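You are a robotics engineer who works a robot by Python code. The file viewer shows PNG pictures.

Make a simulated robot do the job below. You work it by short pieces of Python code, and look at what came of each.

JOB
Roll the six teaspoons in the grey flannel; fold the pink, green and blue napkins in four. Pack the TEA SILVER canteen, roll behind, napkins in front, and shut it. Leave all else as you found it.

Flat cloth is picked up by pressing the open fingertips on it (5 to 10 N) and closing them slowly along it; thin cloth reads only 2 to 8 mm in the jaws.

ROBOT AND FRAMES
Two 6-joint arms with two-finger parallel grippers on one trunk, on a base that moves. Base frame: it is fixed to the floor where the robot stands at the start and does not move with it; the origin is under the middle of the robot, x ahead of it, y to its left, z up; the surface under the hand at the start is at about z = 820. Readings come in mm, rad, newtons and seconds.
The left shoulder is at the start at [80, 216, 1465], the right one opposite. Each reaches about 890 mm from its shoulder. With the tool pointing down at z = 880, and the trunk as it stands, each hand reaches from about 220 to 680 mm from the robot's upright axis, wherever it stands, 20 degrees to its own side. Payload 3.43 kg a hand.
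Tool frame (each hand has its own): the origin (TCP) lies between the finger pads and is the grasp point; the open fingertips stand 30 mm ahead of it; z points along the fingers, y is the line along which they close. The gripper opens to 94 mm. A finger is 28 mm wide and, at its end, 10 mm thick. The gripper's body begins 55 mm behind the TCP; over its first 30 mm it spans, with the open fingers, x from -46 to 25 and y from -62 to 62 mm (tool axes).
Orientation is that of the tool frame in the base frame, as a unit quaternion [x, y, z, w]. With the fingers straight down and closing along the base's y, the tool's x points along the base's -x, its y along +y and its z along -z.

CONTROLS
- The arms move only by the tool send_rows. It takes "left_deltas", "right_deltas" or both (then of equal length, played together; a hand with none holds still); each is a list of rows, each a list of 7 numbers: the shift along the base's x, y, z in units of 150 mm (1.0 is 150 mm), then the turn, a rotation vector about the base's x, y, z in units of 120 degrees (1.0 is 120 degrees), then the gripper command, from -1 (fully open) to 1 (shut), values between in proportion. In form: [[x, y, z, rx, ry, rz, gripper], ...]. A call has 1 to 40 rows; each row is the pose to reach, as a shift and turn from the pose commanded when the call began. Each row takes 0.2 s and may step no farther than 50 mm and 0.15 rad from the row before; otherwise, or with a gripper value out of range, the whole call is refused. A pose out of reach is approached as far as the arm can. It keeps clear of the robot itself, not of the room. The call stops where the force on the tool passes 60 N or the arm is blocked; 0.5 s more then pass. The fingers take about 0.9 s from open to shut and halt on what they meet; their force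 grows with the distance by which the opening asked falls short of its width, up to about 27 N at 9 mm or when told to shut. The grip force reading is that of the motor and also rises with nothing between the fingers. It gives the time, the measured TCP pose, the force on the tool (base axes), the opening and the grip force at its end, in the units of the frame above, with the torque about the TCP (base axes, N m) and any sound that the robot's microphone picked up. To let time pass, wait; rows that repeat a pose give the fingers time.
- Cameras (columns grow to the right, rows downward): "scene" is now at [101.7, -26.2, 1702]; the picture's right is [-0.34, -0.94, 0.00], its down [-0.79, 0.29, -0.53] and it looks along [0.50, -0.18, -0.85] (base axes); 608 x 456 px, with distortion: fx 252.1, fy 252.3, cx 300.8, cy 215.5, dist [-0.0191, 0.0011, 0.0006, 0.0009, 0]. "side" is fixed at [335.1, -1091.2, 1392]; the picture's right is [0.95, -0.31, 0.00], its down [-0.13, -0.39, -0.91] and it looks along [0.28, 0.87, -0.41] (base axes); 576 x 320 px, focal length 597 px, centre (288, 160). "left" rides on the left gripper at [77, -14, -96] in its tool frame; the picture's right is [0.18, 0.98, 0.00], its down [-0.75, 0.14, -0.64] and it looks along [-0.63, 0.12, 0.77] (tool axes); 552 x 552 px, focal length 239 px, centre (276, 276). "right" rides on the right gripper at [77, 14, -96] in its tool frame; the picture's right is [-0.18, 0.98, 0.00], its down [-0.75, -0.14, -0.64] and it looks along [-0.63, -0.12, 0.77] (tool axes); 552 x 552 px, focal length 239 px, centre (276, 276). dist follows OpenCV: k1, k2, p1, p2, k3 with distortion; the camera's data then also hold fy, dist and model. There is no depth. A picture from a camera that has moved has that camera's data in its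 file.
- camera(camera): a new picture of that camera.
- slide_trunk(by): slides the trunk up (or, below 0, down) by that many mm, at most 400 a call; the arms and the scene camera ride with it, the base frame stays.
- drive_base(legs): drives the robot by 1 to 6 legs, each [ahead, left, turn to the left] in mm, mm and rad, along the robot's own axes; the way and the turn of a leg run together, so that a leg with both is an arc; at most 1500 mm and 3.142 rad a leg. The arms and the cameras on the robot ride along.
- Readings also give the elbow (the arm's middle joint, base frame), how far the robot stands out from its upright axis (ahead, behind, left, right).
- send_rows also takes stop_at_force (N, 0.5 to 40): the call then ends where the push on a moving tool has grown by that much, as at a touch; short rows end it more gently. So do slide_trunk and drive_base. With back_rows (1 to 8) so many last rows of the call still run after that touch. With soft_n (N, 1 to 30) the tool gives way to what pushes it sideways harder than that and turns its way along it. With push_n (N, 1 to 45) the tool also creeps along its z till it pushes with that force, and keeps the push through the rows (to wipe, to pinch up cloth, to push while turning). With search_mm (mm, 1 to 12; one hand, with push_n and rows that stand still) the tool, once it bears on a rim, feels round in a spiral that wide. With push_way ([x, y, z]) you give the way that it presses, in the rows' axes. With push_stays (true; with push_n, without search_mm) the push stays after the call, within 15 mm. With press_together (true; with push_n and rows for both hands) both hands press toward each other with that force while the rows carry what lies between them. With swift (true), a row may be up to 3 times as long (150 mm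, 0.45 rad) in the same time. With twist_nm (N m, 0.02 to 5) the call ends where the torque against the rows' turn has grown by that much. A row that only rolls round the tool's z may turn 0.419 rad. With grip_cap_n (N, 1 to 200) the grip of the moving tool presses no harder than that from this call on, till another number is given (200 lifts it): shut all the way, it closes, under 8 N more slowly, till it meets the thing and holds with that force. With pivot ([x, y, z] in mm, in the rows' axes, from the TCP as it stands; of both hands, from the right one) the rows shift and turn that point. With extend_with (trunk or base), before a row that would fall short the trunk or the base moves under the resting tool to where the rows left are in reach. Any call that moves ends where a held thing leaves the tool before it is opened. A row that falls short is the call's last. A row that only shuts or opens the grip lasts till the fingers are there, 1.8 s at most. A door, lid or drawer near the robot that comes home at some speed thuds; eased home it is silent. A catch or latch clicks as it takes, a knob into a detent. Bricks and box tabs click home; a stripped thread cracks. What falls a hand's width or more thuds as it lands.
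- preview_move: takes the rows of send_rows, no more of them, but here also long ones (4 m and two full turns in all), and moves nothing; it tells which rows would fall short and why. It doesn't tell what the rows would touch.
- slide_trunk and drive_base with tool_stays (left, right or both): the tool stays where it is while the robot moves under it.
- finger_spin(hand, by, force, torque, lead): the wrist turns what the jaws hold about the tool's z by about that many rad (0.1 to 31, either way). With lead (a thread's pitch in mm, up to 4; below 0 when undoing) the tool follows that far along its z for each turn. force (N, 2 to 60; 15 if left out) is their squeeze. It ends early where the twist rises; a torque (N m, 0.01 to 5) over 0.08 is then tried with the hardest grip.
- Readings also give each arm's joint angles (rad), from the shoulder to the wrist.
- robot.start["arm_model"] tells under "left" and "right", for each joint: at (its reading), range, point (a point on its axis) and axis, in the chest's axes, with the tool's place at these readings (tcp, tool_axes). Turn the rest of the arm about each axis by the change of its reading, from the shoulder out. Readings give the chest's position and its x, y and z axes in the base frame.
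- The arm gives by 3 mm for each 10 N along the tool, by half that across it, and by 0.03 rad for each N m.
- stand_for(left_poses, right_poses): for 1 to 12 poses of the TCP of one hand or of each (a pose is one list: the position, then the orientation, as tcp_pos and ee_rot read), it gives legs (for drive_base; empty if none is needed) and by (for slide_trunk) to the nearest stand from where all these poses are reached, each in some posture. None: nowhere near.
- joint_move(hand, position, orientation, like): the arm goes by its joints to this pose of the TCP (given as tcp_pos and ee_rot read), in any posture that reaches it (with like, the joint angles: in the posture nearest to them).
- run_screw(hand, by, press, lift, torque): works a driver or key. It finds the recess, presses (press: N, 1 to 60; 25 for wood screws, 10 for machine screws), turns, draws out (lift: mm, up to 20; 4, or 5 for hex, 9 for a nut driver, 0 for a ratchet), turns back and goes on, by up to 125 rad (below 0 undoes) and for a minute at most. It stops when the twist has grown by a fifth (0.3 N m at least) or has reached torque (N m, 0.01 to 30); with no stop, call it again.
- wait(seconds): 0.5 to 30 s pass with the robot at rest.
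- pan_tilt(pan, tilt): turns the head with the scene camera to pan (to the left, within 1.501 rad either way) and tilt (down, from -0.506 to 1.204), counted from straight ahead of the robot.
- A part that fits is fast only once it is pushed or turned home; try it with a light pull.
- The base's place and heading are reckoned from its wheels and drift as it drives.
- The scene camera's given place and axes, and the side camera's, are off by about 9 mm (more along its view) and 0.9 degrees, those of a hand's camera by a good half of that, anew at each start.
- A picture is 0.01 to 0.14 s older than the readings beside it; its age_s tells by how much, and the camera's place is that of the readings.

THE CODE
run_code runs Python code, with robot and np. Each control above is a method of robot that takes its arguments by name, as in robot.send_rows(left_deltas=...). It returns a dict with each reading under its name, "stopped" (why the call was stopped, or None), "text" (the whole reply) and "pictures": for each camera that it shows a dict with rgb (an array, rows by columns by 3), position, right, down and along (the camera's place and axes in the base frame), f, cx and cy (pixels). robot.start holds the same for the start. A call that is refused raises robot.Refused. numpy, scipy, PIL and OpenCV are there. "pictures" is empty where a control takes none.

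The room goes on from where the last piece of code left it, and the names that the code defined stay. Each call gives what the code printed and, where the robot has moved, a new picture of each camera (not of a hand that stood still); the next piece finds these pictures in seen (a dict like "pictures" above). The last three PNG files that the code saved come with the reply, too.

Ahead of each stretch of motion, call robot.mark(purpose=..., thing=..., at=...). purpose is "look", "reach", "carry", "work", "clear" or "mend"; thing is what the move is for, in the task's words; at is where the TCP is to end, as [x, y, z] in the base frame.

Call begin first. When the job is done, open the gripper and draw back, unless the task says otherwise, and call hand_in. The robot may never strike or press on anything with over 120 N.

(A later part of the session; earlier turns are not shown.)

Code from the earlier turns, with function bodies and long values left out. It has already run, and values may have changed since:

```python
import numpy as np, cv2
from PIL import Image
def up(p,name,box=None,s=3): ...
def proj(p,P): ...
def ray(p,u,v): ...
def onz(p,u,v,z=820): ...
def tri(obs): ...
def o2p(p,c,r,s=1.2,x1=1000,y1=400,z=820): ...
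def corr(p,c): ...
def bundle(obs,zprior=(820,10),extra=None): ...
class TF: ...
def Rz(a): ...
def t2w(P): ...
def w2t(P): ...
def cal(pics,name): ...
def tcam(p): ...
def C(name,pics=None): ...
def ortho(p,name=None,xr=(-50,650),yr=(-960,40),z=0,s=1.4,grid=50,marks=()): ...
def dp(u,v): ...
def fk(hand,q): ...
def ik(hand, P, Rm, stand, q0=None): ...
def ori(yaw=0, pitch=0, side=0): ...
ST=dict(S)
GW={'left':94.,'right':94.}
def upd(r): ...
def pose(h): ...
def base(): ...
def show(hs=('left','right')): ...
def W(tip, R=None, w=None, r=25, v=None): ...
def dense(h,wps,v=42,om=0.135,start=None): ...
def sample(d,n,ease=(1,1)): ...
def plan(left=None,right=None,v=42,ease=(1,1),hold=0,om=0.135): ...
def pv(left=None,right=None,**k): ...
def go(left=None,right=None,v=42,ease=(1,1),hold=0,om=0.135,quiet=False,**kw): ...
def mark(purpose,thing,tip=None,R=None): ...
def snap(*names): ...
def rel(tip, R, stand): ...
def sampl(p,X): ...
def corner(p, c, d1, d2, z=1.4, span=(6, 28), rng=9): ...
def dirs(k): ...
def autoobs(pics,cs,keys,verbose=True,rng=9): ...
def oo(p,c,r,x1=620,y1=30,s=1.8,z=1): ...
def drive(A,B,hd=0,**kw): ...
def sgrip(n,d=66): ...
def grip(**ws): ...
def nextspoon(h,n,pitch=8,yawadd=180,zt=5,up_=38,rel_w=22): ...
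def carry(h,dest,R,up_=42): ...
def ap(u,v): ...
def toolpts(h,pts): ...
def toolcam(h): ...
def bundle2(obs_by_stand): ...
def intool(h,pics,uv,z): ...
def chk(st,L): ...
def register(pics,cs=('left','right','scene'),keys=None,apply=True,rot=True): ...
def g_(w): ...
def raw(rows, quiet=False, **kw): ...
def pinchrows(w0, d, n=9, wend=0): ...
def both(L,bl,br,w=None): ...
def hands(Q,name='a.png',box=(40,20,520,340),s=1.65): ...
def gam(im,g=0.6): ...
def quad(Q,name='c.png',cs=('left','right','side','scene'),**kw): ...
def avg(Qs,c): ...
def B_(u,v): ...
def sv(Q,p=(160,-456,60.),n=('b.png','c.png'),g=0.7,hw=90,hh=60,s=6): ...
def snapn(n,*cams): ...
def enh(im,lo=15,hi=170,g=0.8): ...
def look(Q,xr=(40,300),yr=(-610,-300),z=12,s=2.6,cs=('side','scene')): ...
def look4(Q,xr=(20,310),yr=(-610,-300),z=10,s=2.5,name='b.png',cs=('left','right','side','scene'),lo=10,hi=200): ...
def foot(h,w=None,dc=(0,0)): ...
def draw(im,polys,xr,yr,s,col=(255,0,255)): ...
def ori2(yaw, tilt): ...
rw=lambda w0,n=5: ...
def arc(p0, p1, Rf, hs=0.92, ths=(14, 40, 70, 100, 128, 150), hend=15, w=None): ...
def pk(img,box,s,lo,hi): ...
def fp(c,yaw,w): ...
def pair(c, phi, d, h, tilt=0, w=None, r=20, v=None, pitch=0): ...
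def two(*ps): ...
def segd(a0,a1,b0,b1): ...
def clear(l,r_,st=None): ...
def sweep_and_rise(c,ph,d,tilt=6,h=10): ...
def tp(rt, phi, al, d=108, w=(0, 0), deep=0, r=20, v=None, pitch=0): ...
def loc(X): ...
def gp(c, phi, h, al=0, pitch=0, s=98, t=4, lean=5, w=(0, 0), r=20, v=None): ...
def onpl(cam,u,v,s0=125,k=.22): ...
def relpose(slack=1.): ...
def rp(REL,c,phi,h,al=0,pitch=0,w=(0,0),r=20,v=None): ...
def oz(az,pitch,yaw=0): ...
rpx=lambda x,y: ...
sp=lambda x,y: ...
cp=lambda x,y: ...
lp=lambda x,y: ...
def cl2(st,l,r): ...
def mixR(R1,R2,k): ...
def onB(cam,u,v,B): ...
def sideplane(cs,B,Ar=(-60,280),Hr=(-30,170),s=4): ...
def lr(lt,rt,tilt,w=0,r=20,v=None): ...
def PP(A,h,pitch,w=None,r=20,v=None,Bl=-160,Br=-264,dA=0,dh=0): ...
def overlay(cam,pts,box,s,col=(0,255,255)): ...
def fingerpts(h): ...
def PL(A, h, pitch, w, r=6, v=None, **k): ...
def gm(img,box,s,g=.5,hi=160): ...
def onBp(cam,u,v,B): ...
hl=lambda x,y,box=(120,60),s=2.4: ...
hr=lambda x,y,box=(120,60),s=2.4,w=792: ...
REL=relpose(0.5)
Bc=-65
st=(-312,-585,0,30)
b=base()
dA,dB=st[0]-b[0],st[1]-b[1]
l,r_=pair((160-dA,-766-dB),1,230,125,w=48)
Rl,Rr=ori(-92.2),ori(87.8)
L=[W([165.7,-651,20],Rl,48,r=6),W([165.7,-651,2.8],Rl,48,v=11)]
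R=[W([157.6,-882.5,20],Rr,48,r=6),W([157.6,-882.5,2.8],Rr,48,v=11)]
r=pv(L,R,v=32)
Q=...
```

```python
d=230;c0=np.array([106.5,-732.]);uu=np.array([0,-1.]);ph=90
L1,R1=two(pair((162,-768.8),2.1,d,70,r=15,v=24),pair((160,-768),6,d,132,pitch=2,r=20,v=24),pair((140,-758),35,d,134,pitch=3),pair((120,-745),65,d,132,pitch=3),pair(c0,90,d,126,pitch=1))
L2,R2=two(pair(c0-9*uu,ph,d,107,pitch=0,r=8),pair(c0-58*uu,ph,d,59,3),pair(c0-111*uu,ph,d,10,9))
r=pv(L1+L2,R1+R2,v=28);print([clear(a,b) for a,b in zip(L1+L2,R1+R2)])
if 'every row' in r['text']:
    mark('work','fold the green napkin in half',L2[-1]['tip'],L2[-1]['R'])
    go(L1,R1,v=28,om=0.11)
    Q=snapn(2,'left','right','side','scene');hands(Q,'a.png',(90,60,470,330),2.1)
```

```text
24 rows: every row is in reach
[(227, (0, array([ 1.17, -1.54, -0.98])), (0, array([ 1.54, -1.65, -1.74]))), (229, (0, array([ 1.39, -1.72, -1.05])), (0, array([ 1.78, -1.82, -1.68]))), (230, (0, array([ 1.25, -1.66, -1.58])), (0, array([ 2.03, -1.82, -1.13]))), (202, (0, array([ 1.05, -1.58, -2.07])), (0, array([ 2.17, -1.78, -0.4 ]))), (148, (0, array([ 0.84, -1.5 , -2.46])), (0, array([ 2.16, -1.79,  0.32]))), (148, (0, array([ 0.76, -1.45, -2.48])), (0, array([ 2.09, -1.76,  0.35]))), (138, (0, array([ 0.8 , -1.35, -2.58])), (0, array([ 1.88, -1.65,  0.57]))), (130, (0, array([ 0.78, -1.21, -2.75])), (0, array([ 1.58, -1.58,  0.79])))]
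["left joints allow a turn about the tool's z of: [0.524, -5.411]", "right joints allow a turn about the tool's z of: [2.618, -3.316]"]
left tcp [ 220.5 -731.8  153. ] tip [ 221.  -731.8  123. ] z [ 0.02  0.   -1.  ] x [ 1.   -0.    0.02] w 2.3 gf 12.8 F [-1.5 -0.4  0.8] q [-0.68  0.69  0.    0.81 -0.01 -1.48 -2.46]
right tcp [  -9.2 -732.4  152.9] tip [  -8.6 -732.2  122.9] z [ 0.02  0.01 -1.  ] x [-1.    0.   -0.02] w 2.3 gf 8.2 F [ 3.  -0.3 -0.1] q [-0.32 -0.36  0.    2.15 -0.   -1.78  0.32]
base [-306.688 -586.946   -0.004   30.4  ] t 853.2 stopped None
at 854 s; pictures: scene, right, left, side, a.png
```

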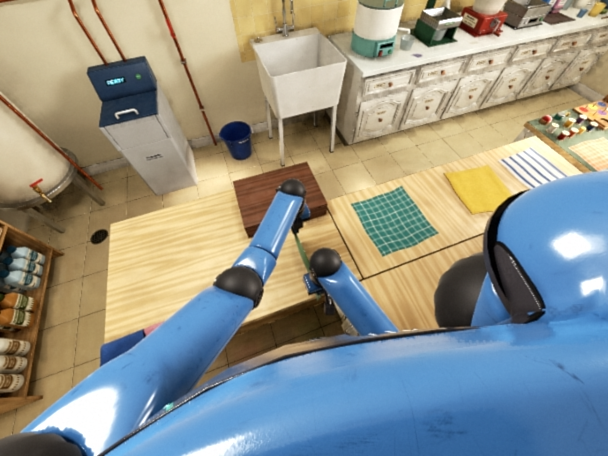

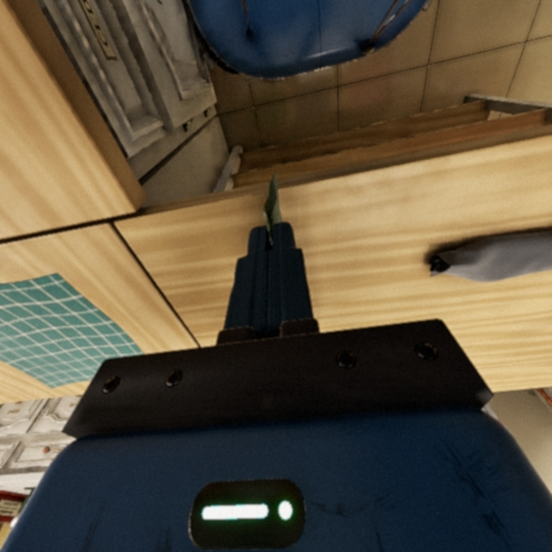

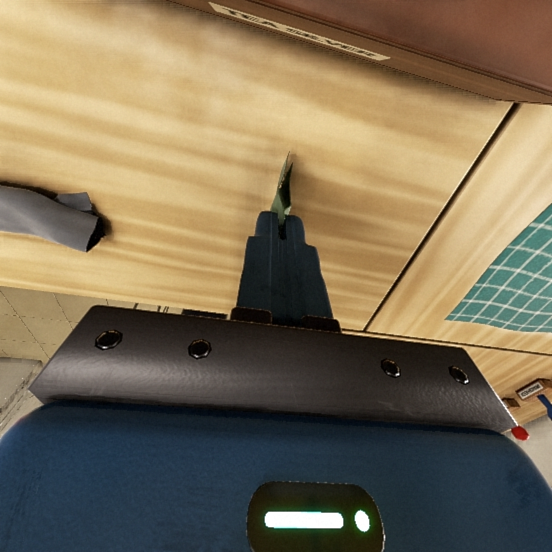

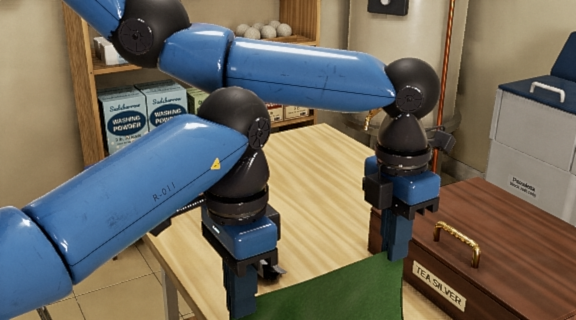

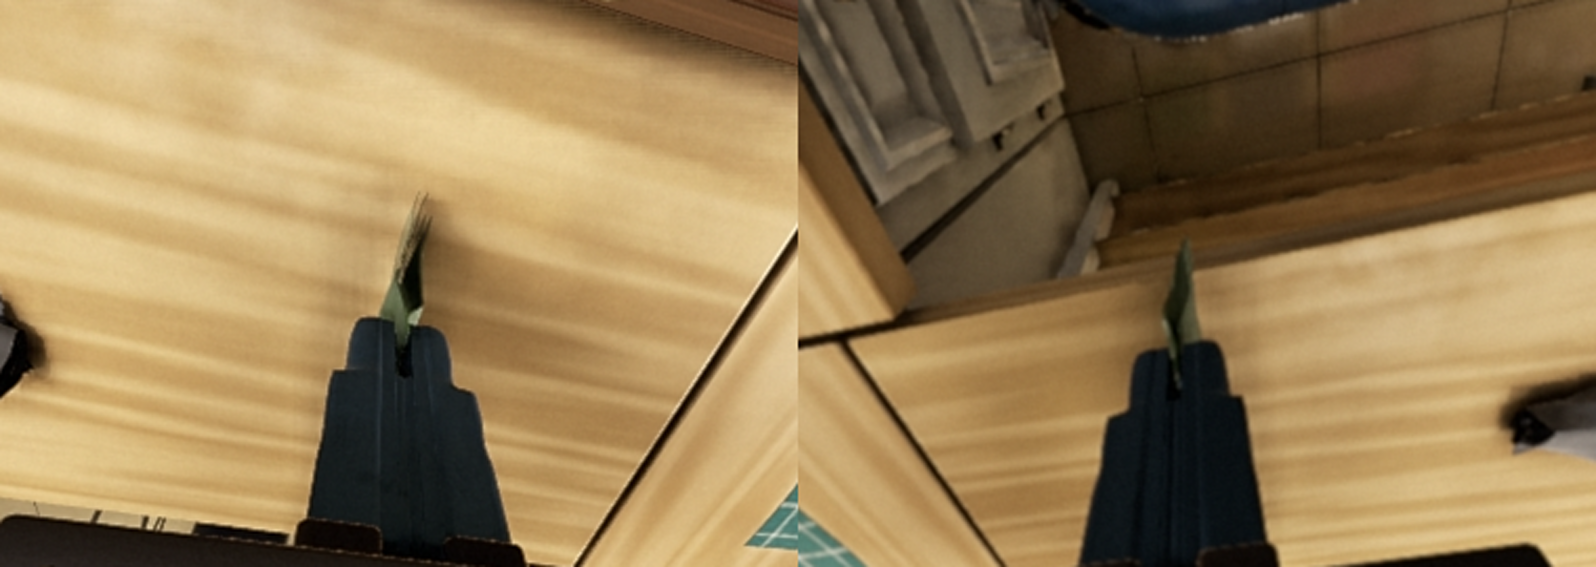

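```python
cr=C('right',Q);cl=C('left',Q)
nb=onz(cr,274,174.5,14);print('near bottom',nb.round(1),'far bottom',onz(cl,291,152,14).round(1),'edge',onz(cr,320,178,0).round(1))
c1=c0+np.array([np.clip(-20-nb[0],-5,2),0]);print(c1)
L2,R2=two(pair(c1-9*uu,ph,d,107,pitch=0,r=8),pair(c1-58*uu,ph,d,59,3),pair(c1-111*uu,ph,d,10,9))
r=pv(L2,R2,v=18)
if 'every row' in r['text']:
    go(L2,R2,v=18)
Q=snapn(3,'left','right','side','scene');hands(Q,'a.png',(90,60,470,330),2.1)
look4(Q,(-50,290),(-770,-540),2,2.2,'c.png',lo=10,hi=240,cs=('left','right','scene'))
```

```text
near bottom [ -13.8 -731.9   14. ] far bottom [ 244.7 -740.6   14. ] edge [   3.1 -687.5    0. ]
[ 101.5 -732. ]
11 rows: every row is in reach
["left joints allow a turn about the tool's z of: [0.175, -5.76]", "right joints allow a turn about the tool's z of: [2.094, -3.665]"]
left tcp [ 216.4 -615.3   39.3] tip [ 216.5 -620.     9.7] z [ 0.01 -0.16 -0.99] x [1.   0.   0.01] w 2.1 gf 12.4 F [-1.7 -0.2  1.2] q [-0.44  0.47  0.    0.81  0.15 -1.21 -2.74]
right tcp [ -13.3 -616.1   40.3] tip [ -13.4 -620.8   10.7] z [-0.   -0.16 -0.99] x [-1. -0.  0.] w 2.3 gf 8.5 F [ 1.7 -0.4  2. ] q [-0.8  -0.12  0.    1.59 -0.11 -1.59  0.8 ]
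base [-306.688 -586.946   -0.004   30.4  ] t 856.4 stopped None
at 856 s; pictures: scene, right, left, side, a.png, c.png
```

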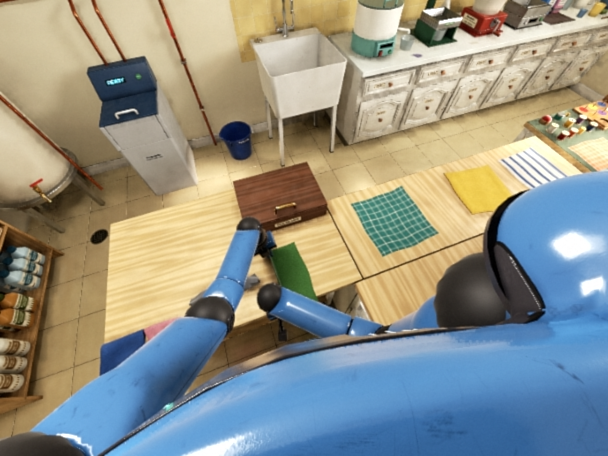

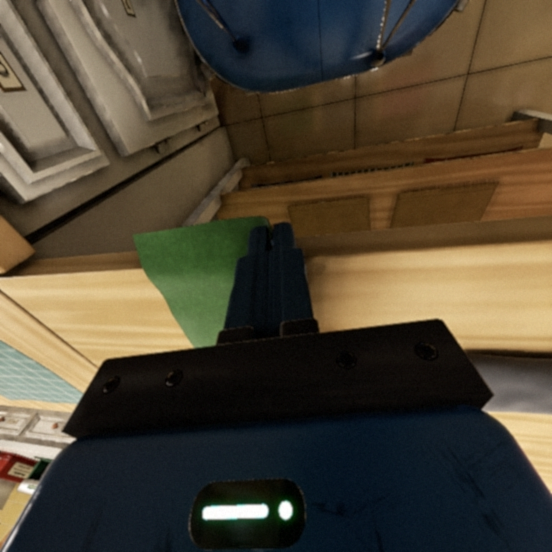

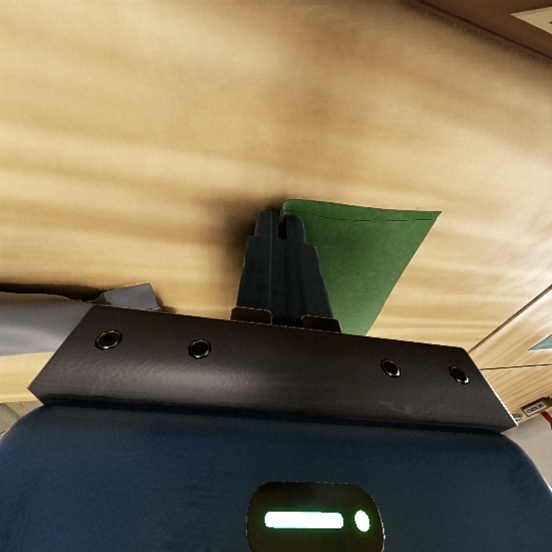

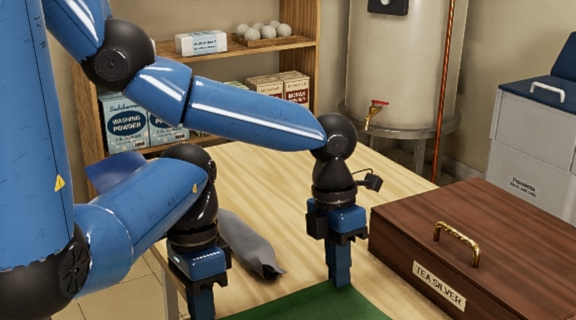

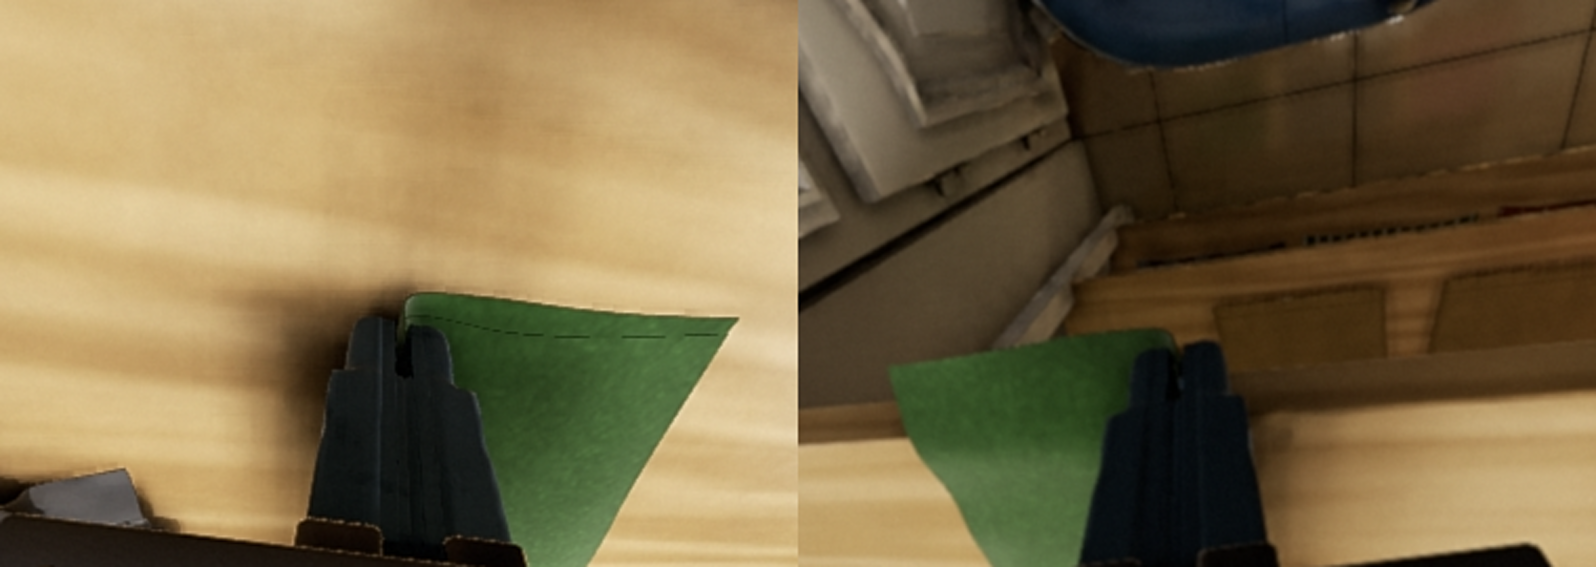

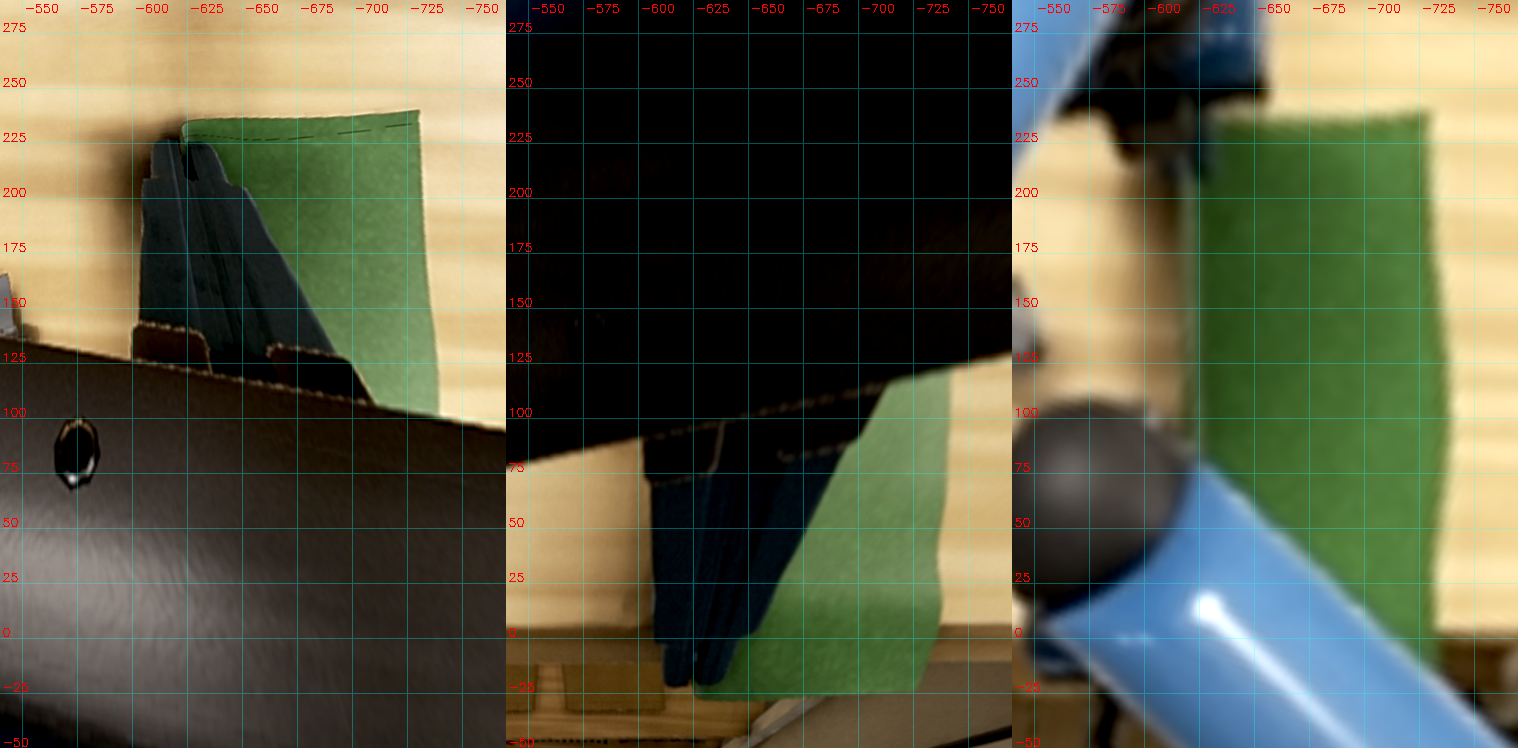

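```python
cc=c1-111*uu
L,R=sweep_and_rise(cc,ph,d,9,11)
L+= [W([200,-585,82],ori(-135,15),45,r=30),W([98,-612,92],ori(-90,48),54)]
R+= [W([35,-655,80],ori(45,15),45,r=30),W([98,-716,92],ori(90,48),54)]
r=pv(L,R,v=30);print([clear(a,b) for a,b in zip(L,R)])
if 'every row' in r['text']:
    mark('clear','green napkin',L[2]['tip'],L[2]['R'])
    go(L[:3],R[:3],v=24,ease=(1,0),quiet=True)
    mark('reach','near end of the green napkin',(0,-612,-10),ori(-90,95))
    go(L[3:],R[3:],v=34,ease=(0,1),quiet=True)
    drive(-476,-586,0)
    upd(robot.slide_trunk(by=-60-base()[3]));show()
    Q=snapn(4,'scene','side','left','right')
    hands(Q,'a.png',box=(120,60,450,340),s=2.4)
```

```text
21 rows: every row is in reach
[(124, (0, array([ 0.85, -1.24, -2.75])), (0, array([ 1.58, -1.59,  0.82]))), (117, (0, array([ 0.91, -1.3 , -2.75])), (0, array([ 1.58, -1.55,  0.84]))), (109, (0, array([ 1.04, -1.45, -2.7 ])), (0, array([ 1.73, -1.6 ,  0.8 ]))), (143, (0, array([ 1.45, -1.41, -1.82])), (0, array([ 1.95, -1.45, -0.15]))), (104, (0, array([ 1.68, -1.11, -0.33])), (0, array([ 1.89, -0.74, -0.75])))]
["left joints allow a turn about the tool's z of: [0.175, -5.585]", "right joints allow a turn about the tool's z of: [2.094, -3.665]"]
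["left joints allow a turn about the tool's z of: [2.618, -2.618]", "right joints allow a turn about the tool's z of: [2.443, -2.269]"]
[]
left tcp [ -91.4 -610.8  111.3] tip [ -69.  -610.6   91.2] z [ 0.74  0.   -0.67] x [-0.  1.  0.] w 51.7 gf 0.0 F [ 0.2 -0.9  2.2] q [-1.01 -0.18  0.    1.67 -0.79 -1.11 -0.33]
right tcp [ -91.2 -713.3  110.8] tip [ -69.  -713.3   90.6] z [ 0.74  0.   -0.67] x [ 0. -1.  0.] w 53.3 gf 0.0 F [ 0.8 -0.5 -1.2] q [-0.53 -0.48  0.    1.89 -0.59 -0.74 -0.73]
base [-479.562 -589.097    0.002   30.4  ] t 863.4 stopped None
left tcp [ -94.5 -610.6   22.9] tip [ -72.1 -610.4    3. ] z [ 0.75  0.01 -0.66] x [-0.01  1.    0.  ] w 51.7 gf 0.2 F [-0.6  0.6  2.4] q [-1.01 -0.18  0.    1.67 -0.79 -1.11 -0.33]
right tcp [ -94.5 -713.5   22.3] tip [ -72.2 -713.5    2.2] z [ 0.74  0.   -0.67] x [ 0. -1.  0.] w 53.3 gf 0.0 F [ 2.3 -0.5 -1. ] q [-0.53 -0.48  0.    1.89 -0.59 -0.74 -0.74]
base [-475.002 -589.778    0.004  -60.   ] t 865.1 stopped None
at 865 s; pictures: scene, right, left, side, a.png
```

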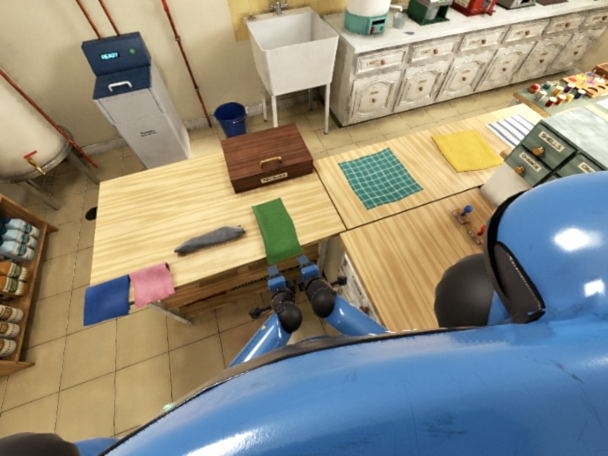

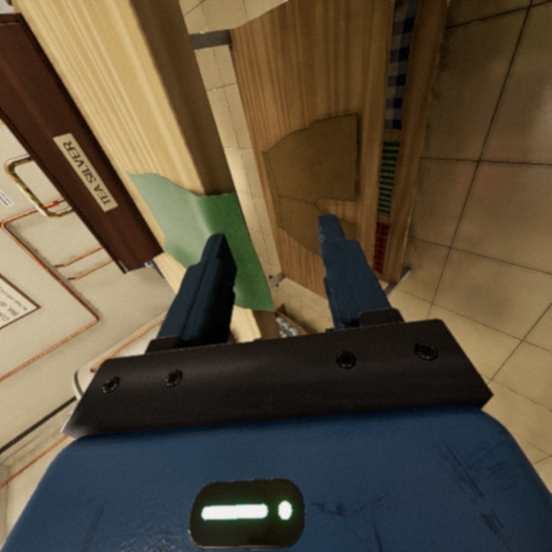

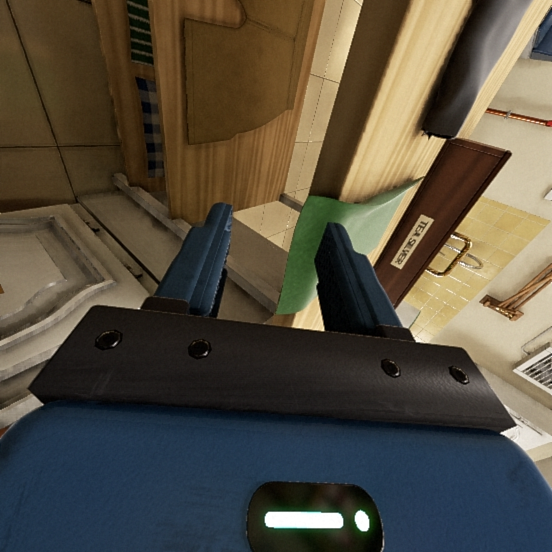

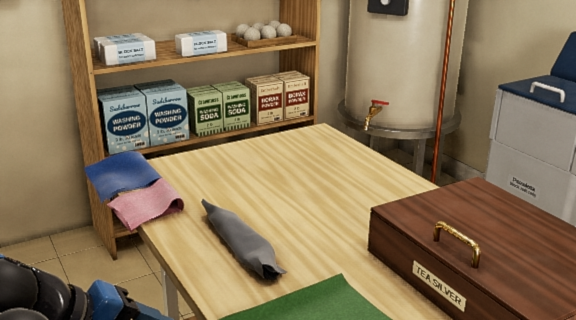

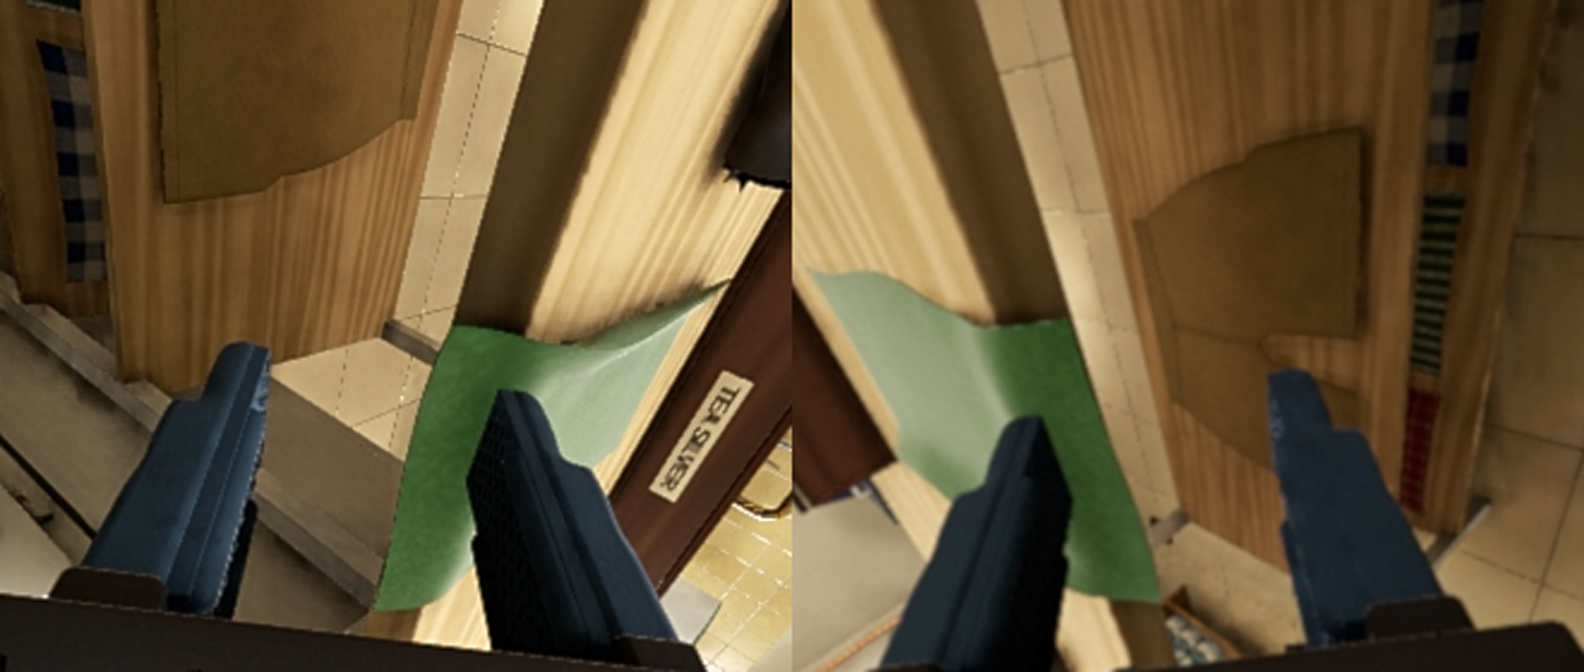

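```python
cl=C('left',Q);cr=C('right',Q)
print('fold corner',tri([(cl,*hl(453,326)),(cr,*hr(1159,602))]))
print('free corner',tri([(cl,*hl(375,610)),(cr,*hr(1070,319))]))
def face(cl,cr,topL,botL,topR,botR):
    # solve front face A and top h from its top and bottom edges (slab 30 thick)
    from scipy.optimize import least_squares
    for cam,tp_,bt in((cl,topL,botL),(cr,topR,botR)):
        def res(x):
            return [onz(cam,*p,x[1])[0]-x[0] for p in tp_]+[onz(cam,*p,x[1]-30)[0]-x[0] for p in bt]
        s=least_squares(res,[4,1]);print('face A,top h',s.x.round(1),np.round(s.fun,1),'top on 1.5:',[onz(cam,*p,1.5)[:2].round(1) for p in tp_])
face(cl,cr,[hl(612,70),hl(535,300)],[hl(522,70),hl(463,300)],[hr(905,100),hr(990,300)],[hr(1007,100),hr(1064,300)])
```

```text
fold corner (array([ -21.553, -600.575,  -11.427]), [array([-0.2, -0.1]), array([-0.2,  0. ])])
free corner (array([ -20.6  , -732.578,  -10.347]), [array([-0.1, -0. ]), array([-0.1,  0. ])])
face A,top h [ 35.8 -14.4] [-2.8  2.4 -2.1  2.5] top on 1.5: [array([  -3.3, -533.9]), array([   1. , -590.7])]
face A,top h [22.1 -5. ] [ 2.5 -2.8 -0.9  1.2] top on 1.5: [array([   8.8, -791.9]), array([   3.8, -739.6])]
at 865 s; pictures: none, as the robot has not moved
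```

```python
K=dict(Bl=-614.5,Br=-719)
mark('reach','near end of the green napkin',(-3,-614.5,3),ori(-90,93))
L,R=two(PL(-56,-29,62,48,r=12,**K),PL(-30,-26,80,46,r=10,v=18,**K),PL(-1.5,-21,92,42,r=4,v=12,**K),PL(-3.5,-4,93,26,v=6,**K))
r=pv(L,R)
if 'every row' in r['text']:
    go(L,R)
    Q=snapn(4,'scene','side','left','right')
    Image.fromarray(np.hstack([gm(Q['left']['rgb'],(215,185,325,330),6,.6,200),gm(Q['right']['rgb'],(235,185,345,330),6,.6,200)])).save('a.png')
    Image.fromarray(gm(Q['scene']['rgb'],(230,190,340,300),7,.8,255)).save('c.png')
```

```text
9 rows: left hand would fall short: row 6, 7, 8, 9 (row 6: the arm would meet the robot's body; short by 4.0 mm and 0.035 rad; another posture of the arm reaches the last pose; with extend_with the robot looks for a place from which the rows are in reach)
at 865 s; pictures: scene, side
```

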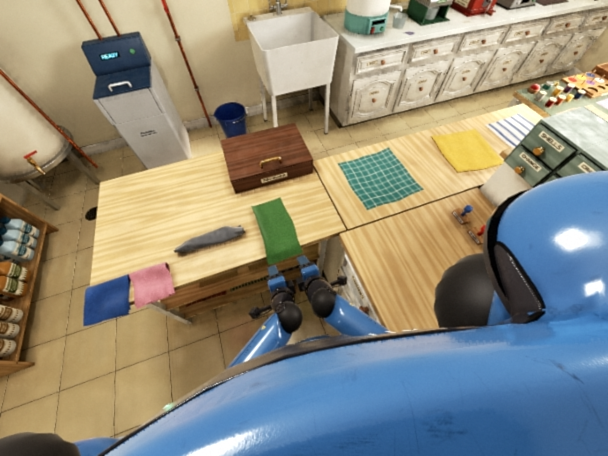

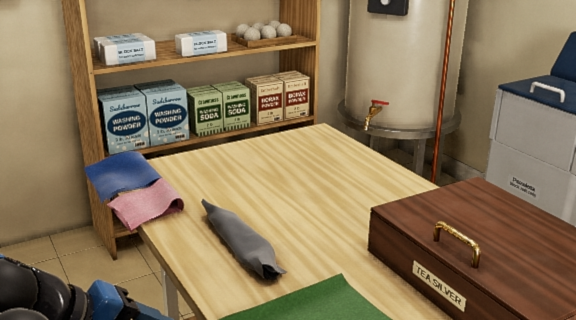

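```python
def PLz(A,h,pitch,w,r=6,v=None,Bl=0,Br=0,az=(0,0)):
    l,r_=PL(A,h,pitch,w,r=r,v=v,Bl=Bl,Br=Br)
    l['R']=Rz(np.radians(az[0]))@l['R'];r_['R']=Rz(np.radians(az[1]))@r_['R'];return l,r_
for p,az in[(88,(0,0)),(85,(0,0)),(92,(-4,0)),(90,(-4,-2)),(92,(-7,-3))]:
    K=dict(Bl=-614.5,Br=-719,az=az)
    L,R=two(PLz(-56,-29,p-30,48,r=12,**K),PLz(-30,-26,p-12,46,r=10,v=18,**K),PLz(-1.5,-21,p,42,r=4,v=12,**K),PLz(-3.5,-4,p,26,v=6,**K),PLz(-3.5,3,p,2,v=6,**K))
    print(p,az,end=' ');r=pv(L,R)
```

```text
88 (0, 0) 10 rows: every row is in reach
85 (0, 0) 9 rows: every row is in reach
92 (-4, 0) 10 rows: every row is in reach
90 (-4, -2) 10 rows: every row is in reach
92 (-7, -3) 11 rows: every row is in reach
at 865 s; pictures: scene, side
```

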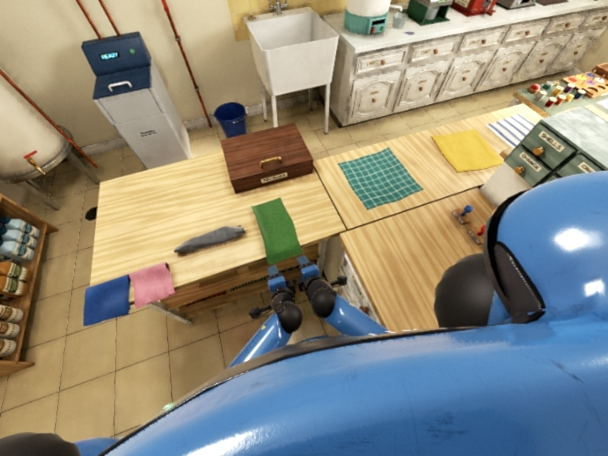

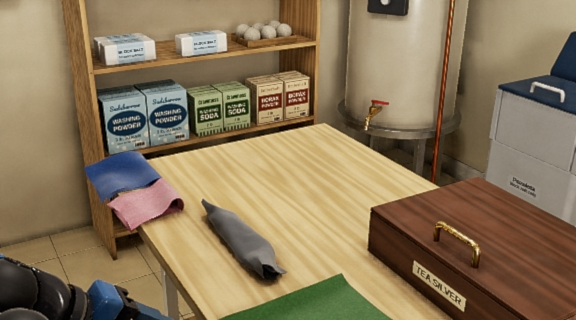

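```python
K=dict(Bl=-614.5,Br=-719,az=(0,0));p=88
L,R=two(PLz(-56,-29,p-30,48,r=12,**K),PLz(-30,-26,p-12,46,r=10,v=18,**K),PLz(-1.5,-21,p,42,r=4,v=12,**K),PLz(-4,-4,p,26,v=6,**K))
r=pv(L,R)
if 'every row' in r['text']:
    go(L,R)
    Q=snapn(4,'scene','side','left','right')
    Image.fromarray(np.hstack([gm(Q['left']['rgb'],(215,185,325,330),6,.6,200),gm(Q['right']['rgb'],(235,185,345,330),6,.6,200)])).save('a.png')
    Image.fromarray(gm(Q['scene']['rgb'],(230,190,340,300),7,.8,255)).save('c.png')
```

```text
9 rows: every row is in reach
["left joints allow a turn about the tool's z of: [2.967, -2.269]", "right joints allow a turn about the tool's z of: [1.92, -2.793]"]
left tcp [ -33.7 -614.4    9.4] tip [  -3.7 -614.4    8.3] z [ 1.   -0.   -0.04] x [ 0.  1. -0.] w 25.7 gf 0.1 F [-0.2  0.6  2.4] q [-0.99  0.03  0.    0.96 -1.89 -1.07  0.66]
right tcp [ -33.  -718.6    9.5] tip [  -3.1 -718.5    8.4] z [ 1.    0.   -0.04] x [ 0. -1. -0.] w 26.3 gf 0.0 F [ 2.  -1.6 -0.3] q [-0.48 -0.27  0.    1.25 -2.36 -0.72  0.95]
base [-475.1   -589.756    0.004  -60.   ] t 867.1 stopped None
at 867 s; pictures: scene, right, left, side, a.png, c.png
```

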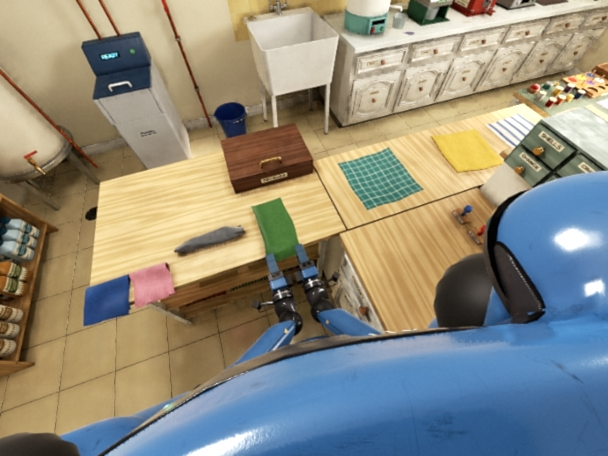

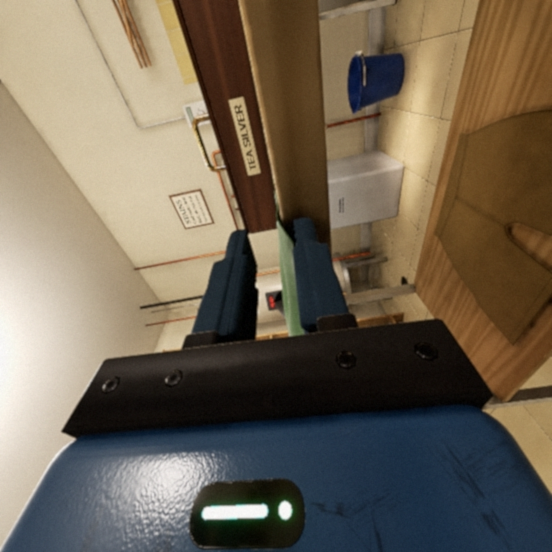

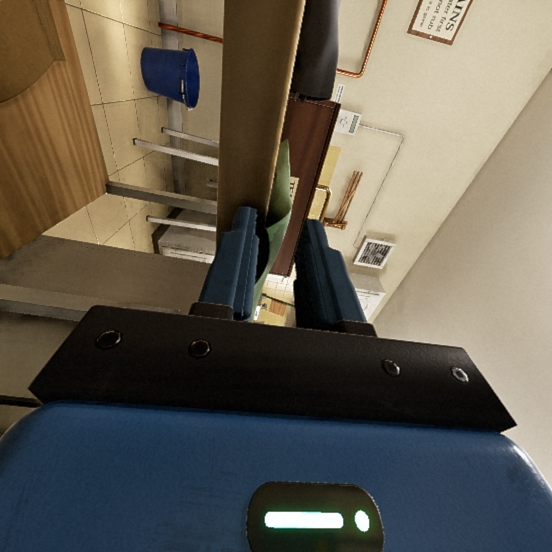

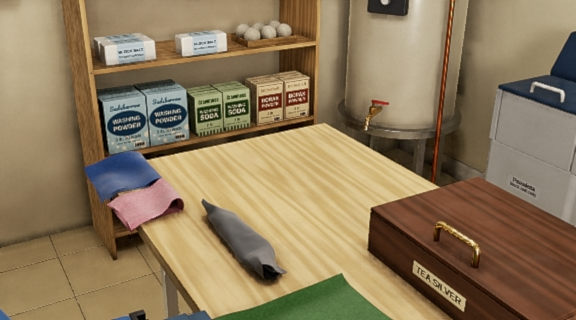

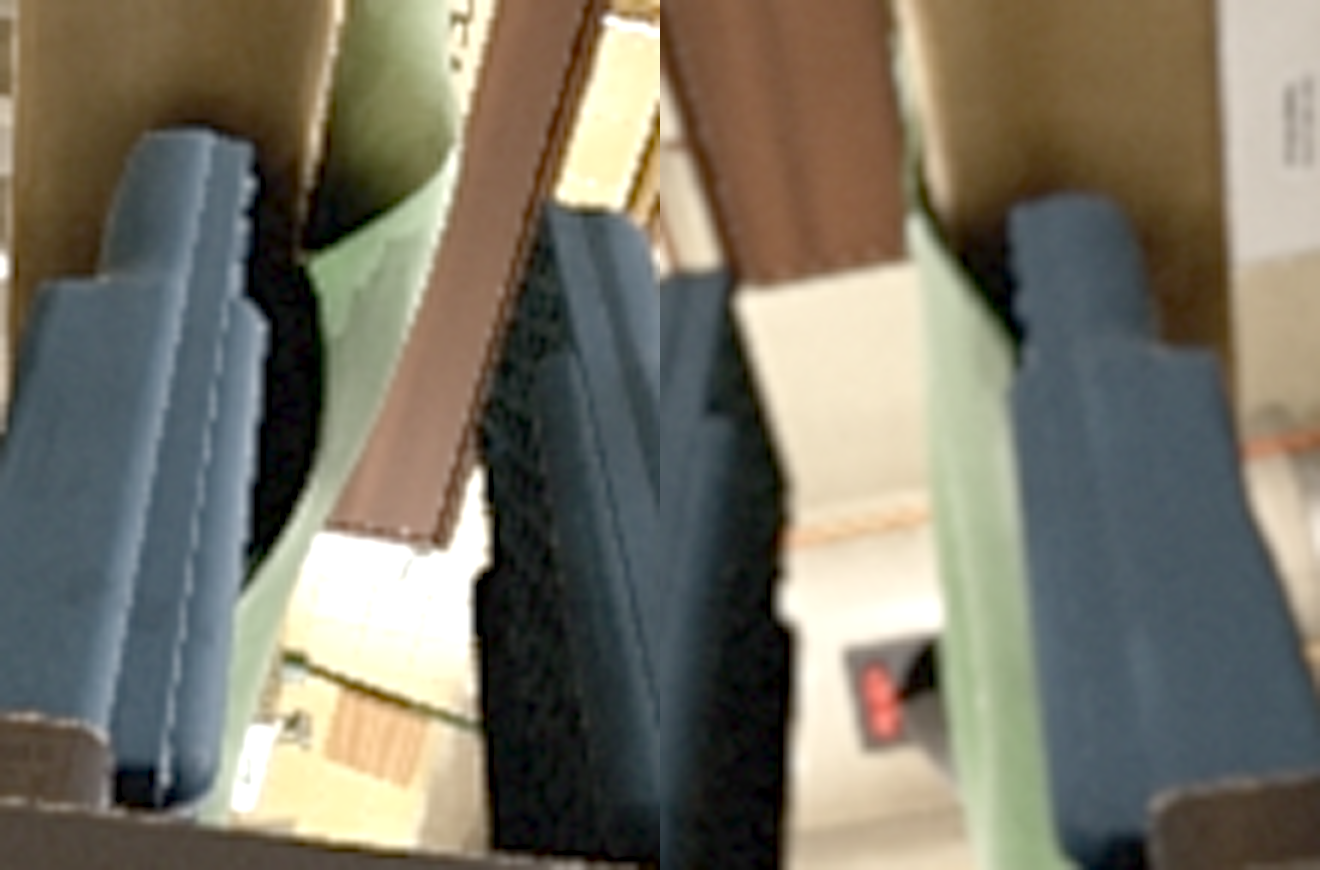

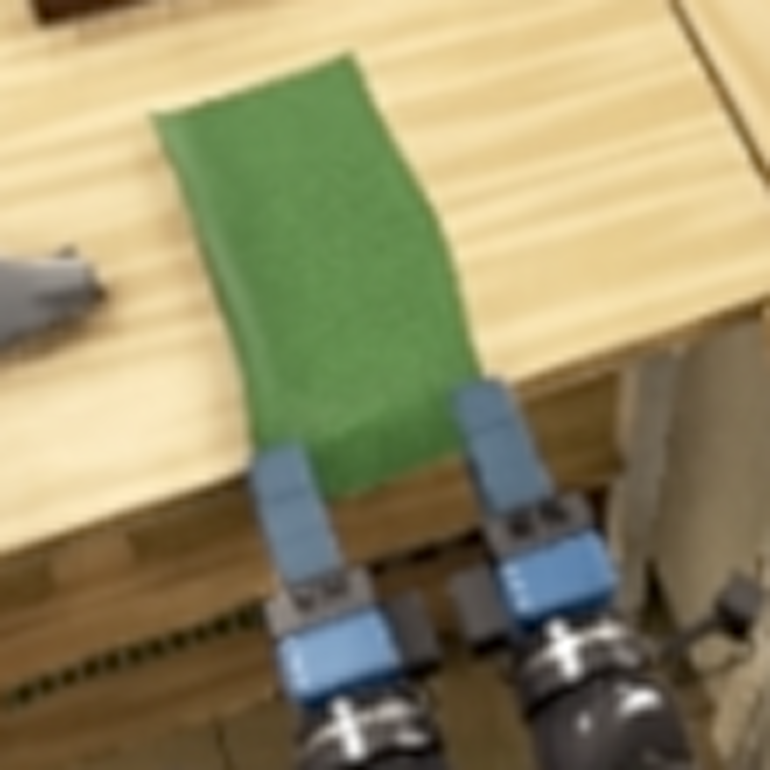

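```python
raw({'left':[(0,0,-4,0)]*2,'right':[(0,0,-4,0)]*2})
REL=relpose(0.5);print(REL[0].round(1))
Bc=-654
if min(ST['left_width'],ST['right_width'])>1.5:
    mark('work','fold the green napkin in four',(-36,Bc,255),ori(-90,47))
    L,R=two(rp(REL,(-5,-666),0,14,0,87,r=4,v=6),rp(REL,(-10,-662),0,90,0,76,r=30,v=30),rp(REL,(-20,-656),0,205,0,58,r=30,v=30),rp(REL,(-32,Bc),0,253,0,48,v=18))
    r=pv(L,R)
    if 'every row' in r['text']:
        go(L,R)
Q=snapn(3,'scene','side','left','right')
hands(Q,'a.png',box=(40,20,520,400),s=1.6)
```

```text
left tcp [ -33.4 -614.4    5.3] tip [  -3.4 -614.5    4.2] z [ 1.   -0.   -0.04] x [0. 1. 0.] w 2.1 gf 27.3 F [0.6 0.8 2.6] q [-0.99  0.04  0.    0.93 -1.9  -1.08  0.68]
right tcp [ -32.9 -719.     5.4] tip [  -3.  -718.9    4.3] z [ 1.    0.   -0.04] x [ 0. -1. -0.] w 2.1 gf 27.0 F [ 2.  -1.2 -1.1] q [-0.48 -0.26  0.    1.23 -2.37 -0.73  0.96]
base [-475.002 -589.778    0.004  -60.   ] t 867.6 stopped None
[-103.9    0.2    0.7]
14 rows: every row is in reach
["left joints allow a turn about the tool's z of: [1.92, -2.443]", "right joints allow a turn about the tool's z of: [2.443, -1.745]"]
left tcp [ -55.  -602.3  273.3] tip [ -32.7 -602.3  253.3] z [ 0.75  0.   -0.67] x [0. 1. 0.] w 2.1 gf 27.3 F [-0.3 -0.4  0.5] q [-0.88  0.01  0.    2.3  -0.61 -1.67 -0.96]
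right tcp [ -54.5 -705.8  272.7] tip [ -32.1 -705.7  252.7] z [ 0.75  0.01 -0.67] x [ 0. -1. -0.] w 2.1 gf 27.2 F [ 1.  -1.7 -1.6] q [-0.46 -0.24  0.    2.54 -0.34 -1.52 -1.23]
base [-475.002 -589.778    0.004  -60.   ] t 870.9 stopped None
at 872 s; pictures: scene, right, left, side, a.png
```

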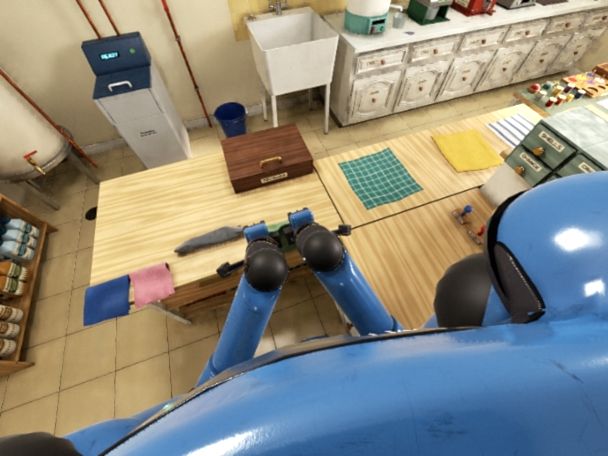

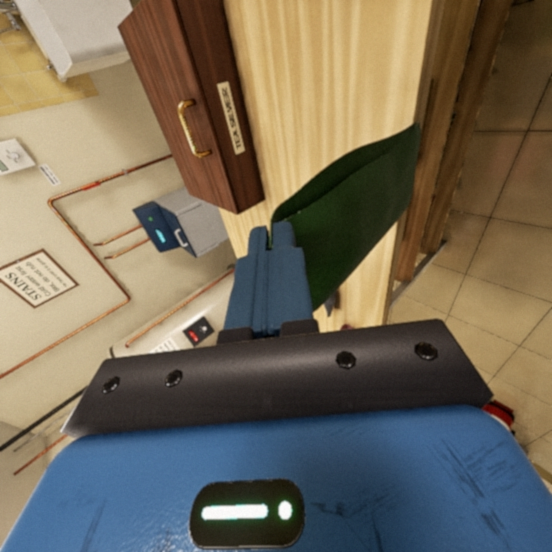

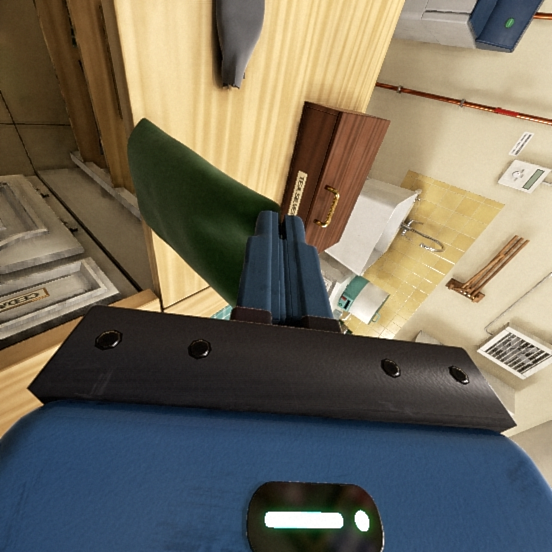

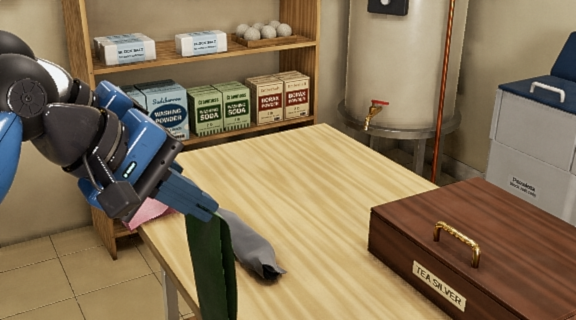

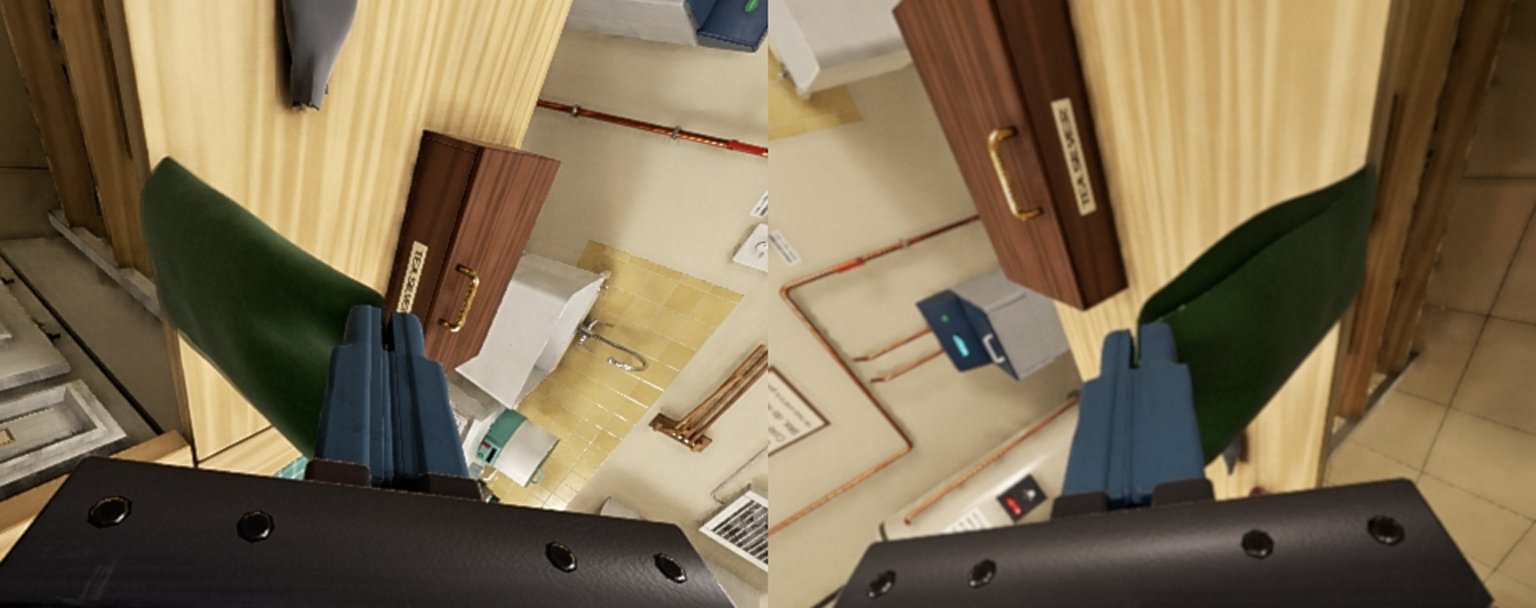

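```python
cl=C('left',Q);cr=C('right',Q)
a=onz(cl,143,118,15);b_=onz(cr,419,121,15);print(a.round(1),b_.round(1))
mark('work','fold the green napkin in four',(190,Bc,34),ori(-90,35))
L,R=two(rp(REL,(-39,Bc),0,240,0,48,r=6,v=10),rp(REL,(-36,Bc),0,184,0,46,r=22,v=24),rp(REL,(45,Bc),0,166,0,44,r=30,v=24),rp(REL,(100,Bc),0,134,0,42,r=25,v=22),rp(REL,(134,Bc),0,83,0,40,r=20,v=22),rp(REL,(166,Bc),0,42,0,36,r=12,v=18),rp(REL,(190,Bc),0,34,0,35,v=10))
r=pv(L,R)
if 'every row' in r['text'] and max(a[0],b_[0])<0:
    go(L,R)
Q=snapn(3,'scene','side','left','right')
hands(Q,'a.png',box=(0,60,552,400),s=1.4)
look4(Q,(-60,220),(-760,-540),2,3,'c.png',lo=0,hi=240,cs=('scene','side'))
```

```text
[   8.  -593.7   15. ] [  -7.5 -716.5   15. ]
20 rows: every row is in reach
at 872 s; pictures: scene, side, a.png, c.png
```

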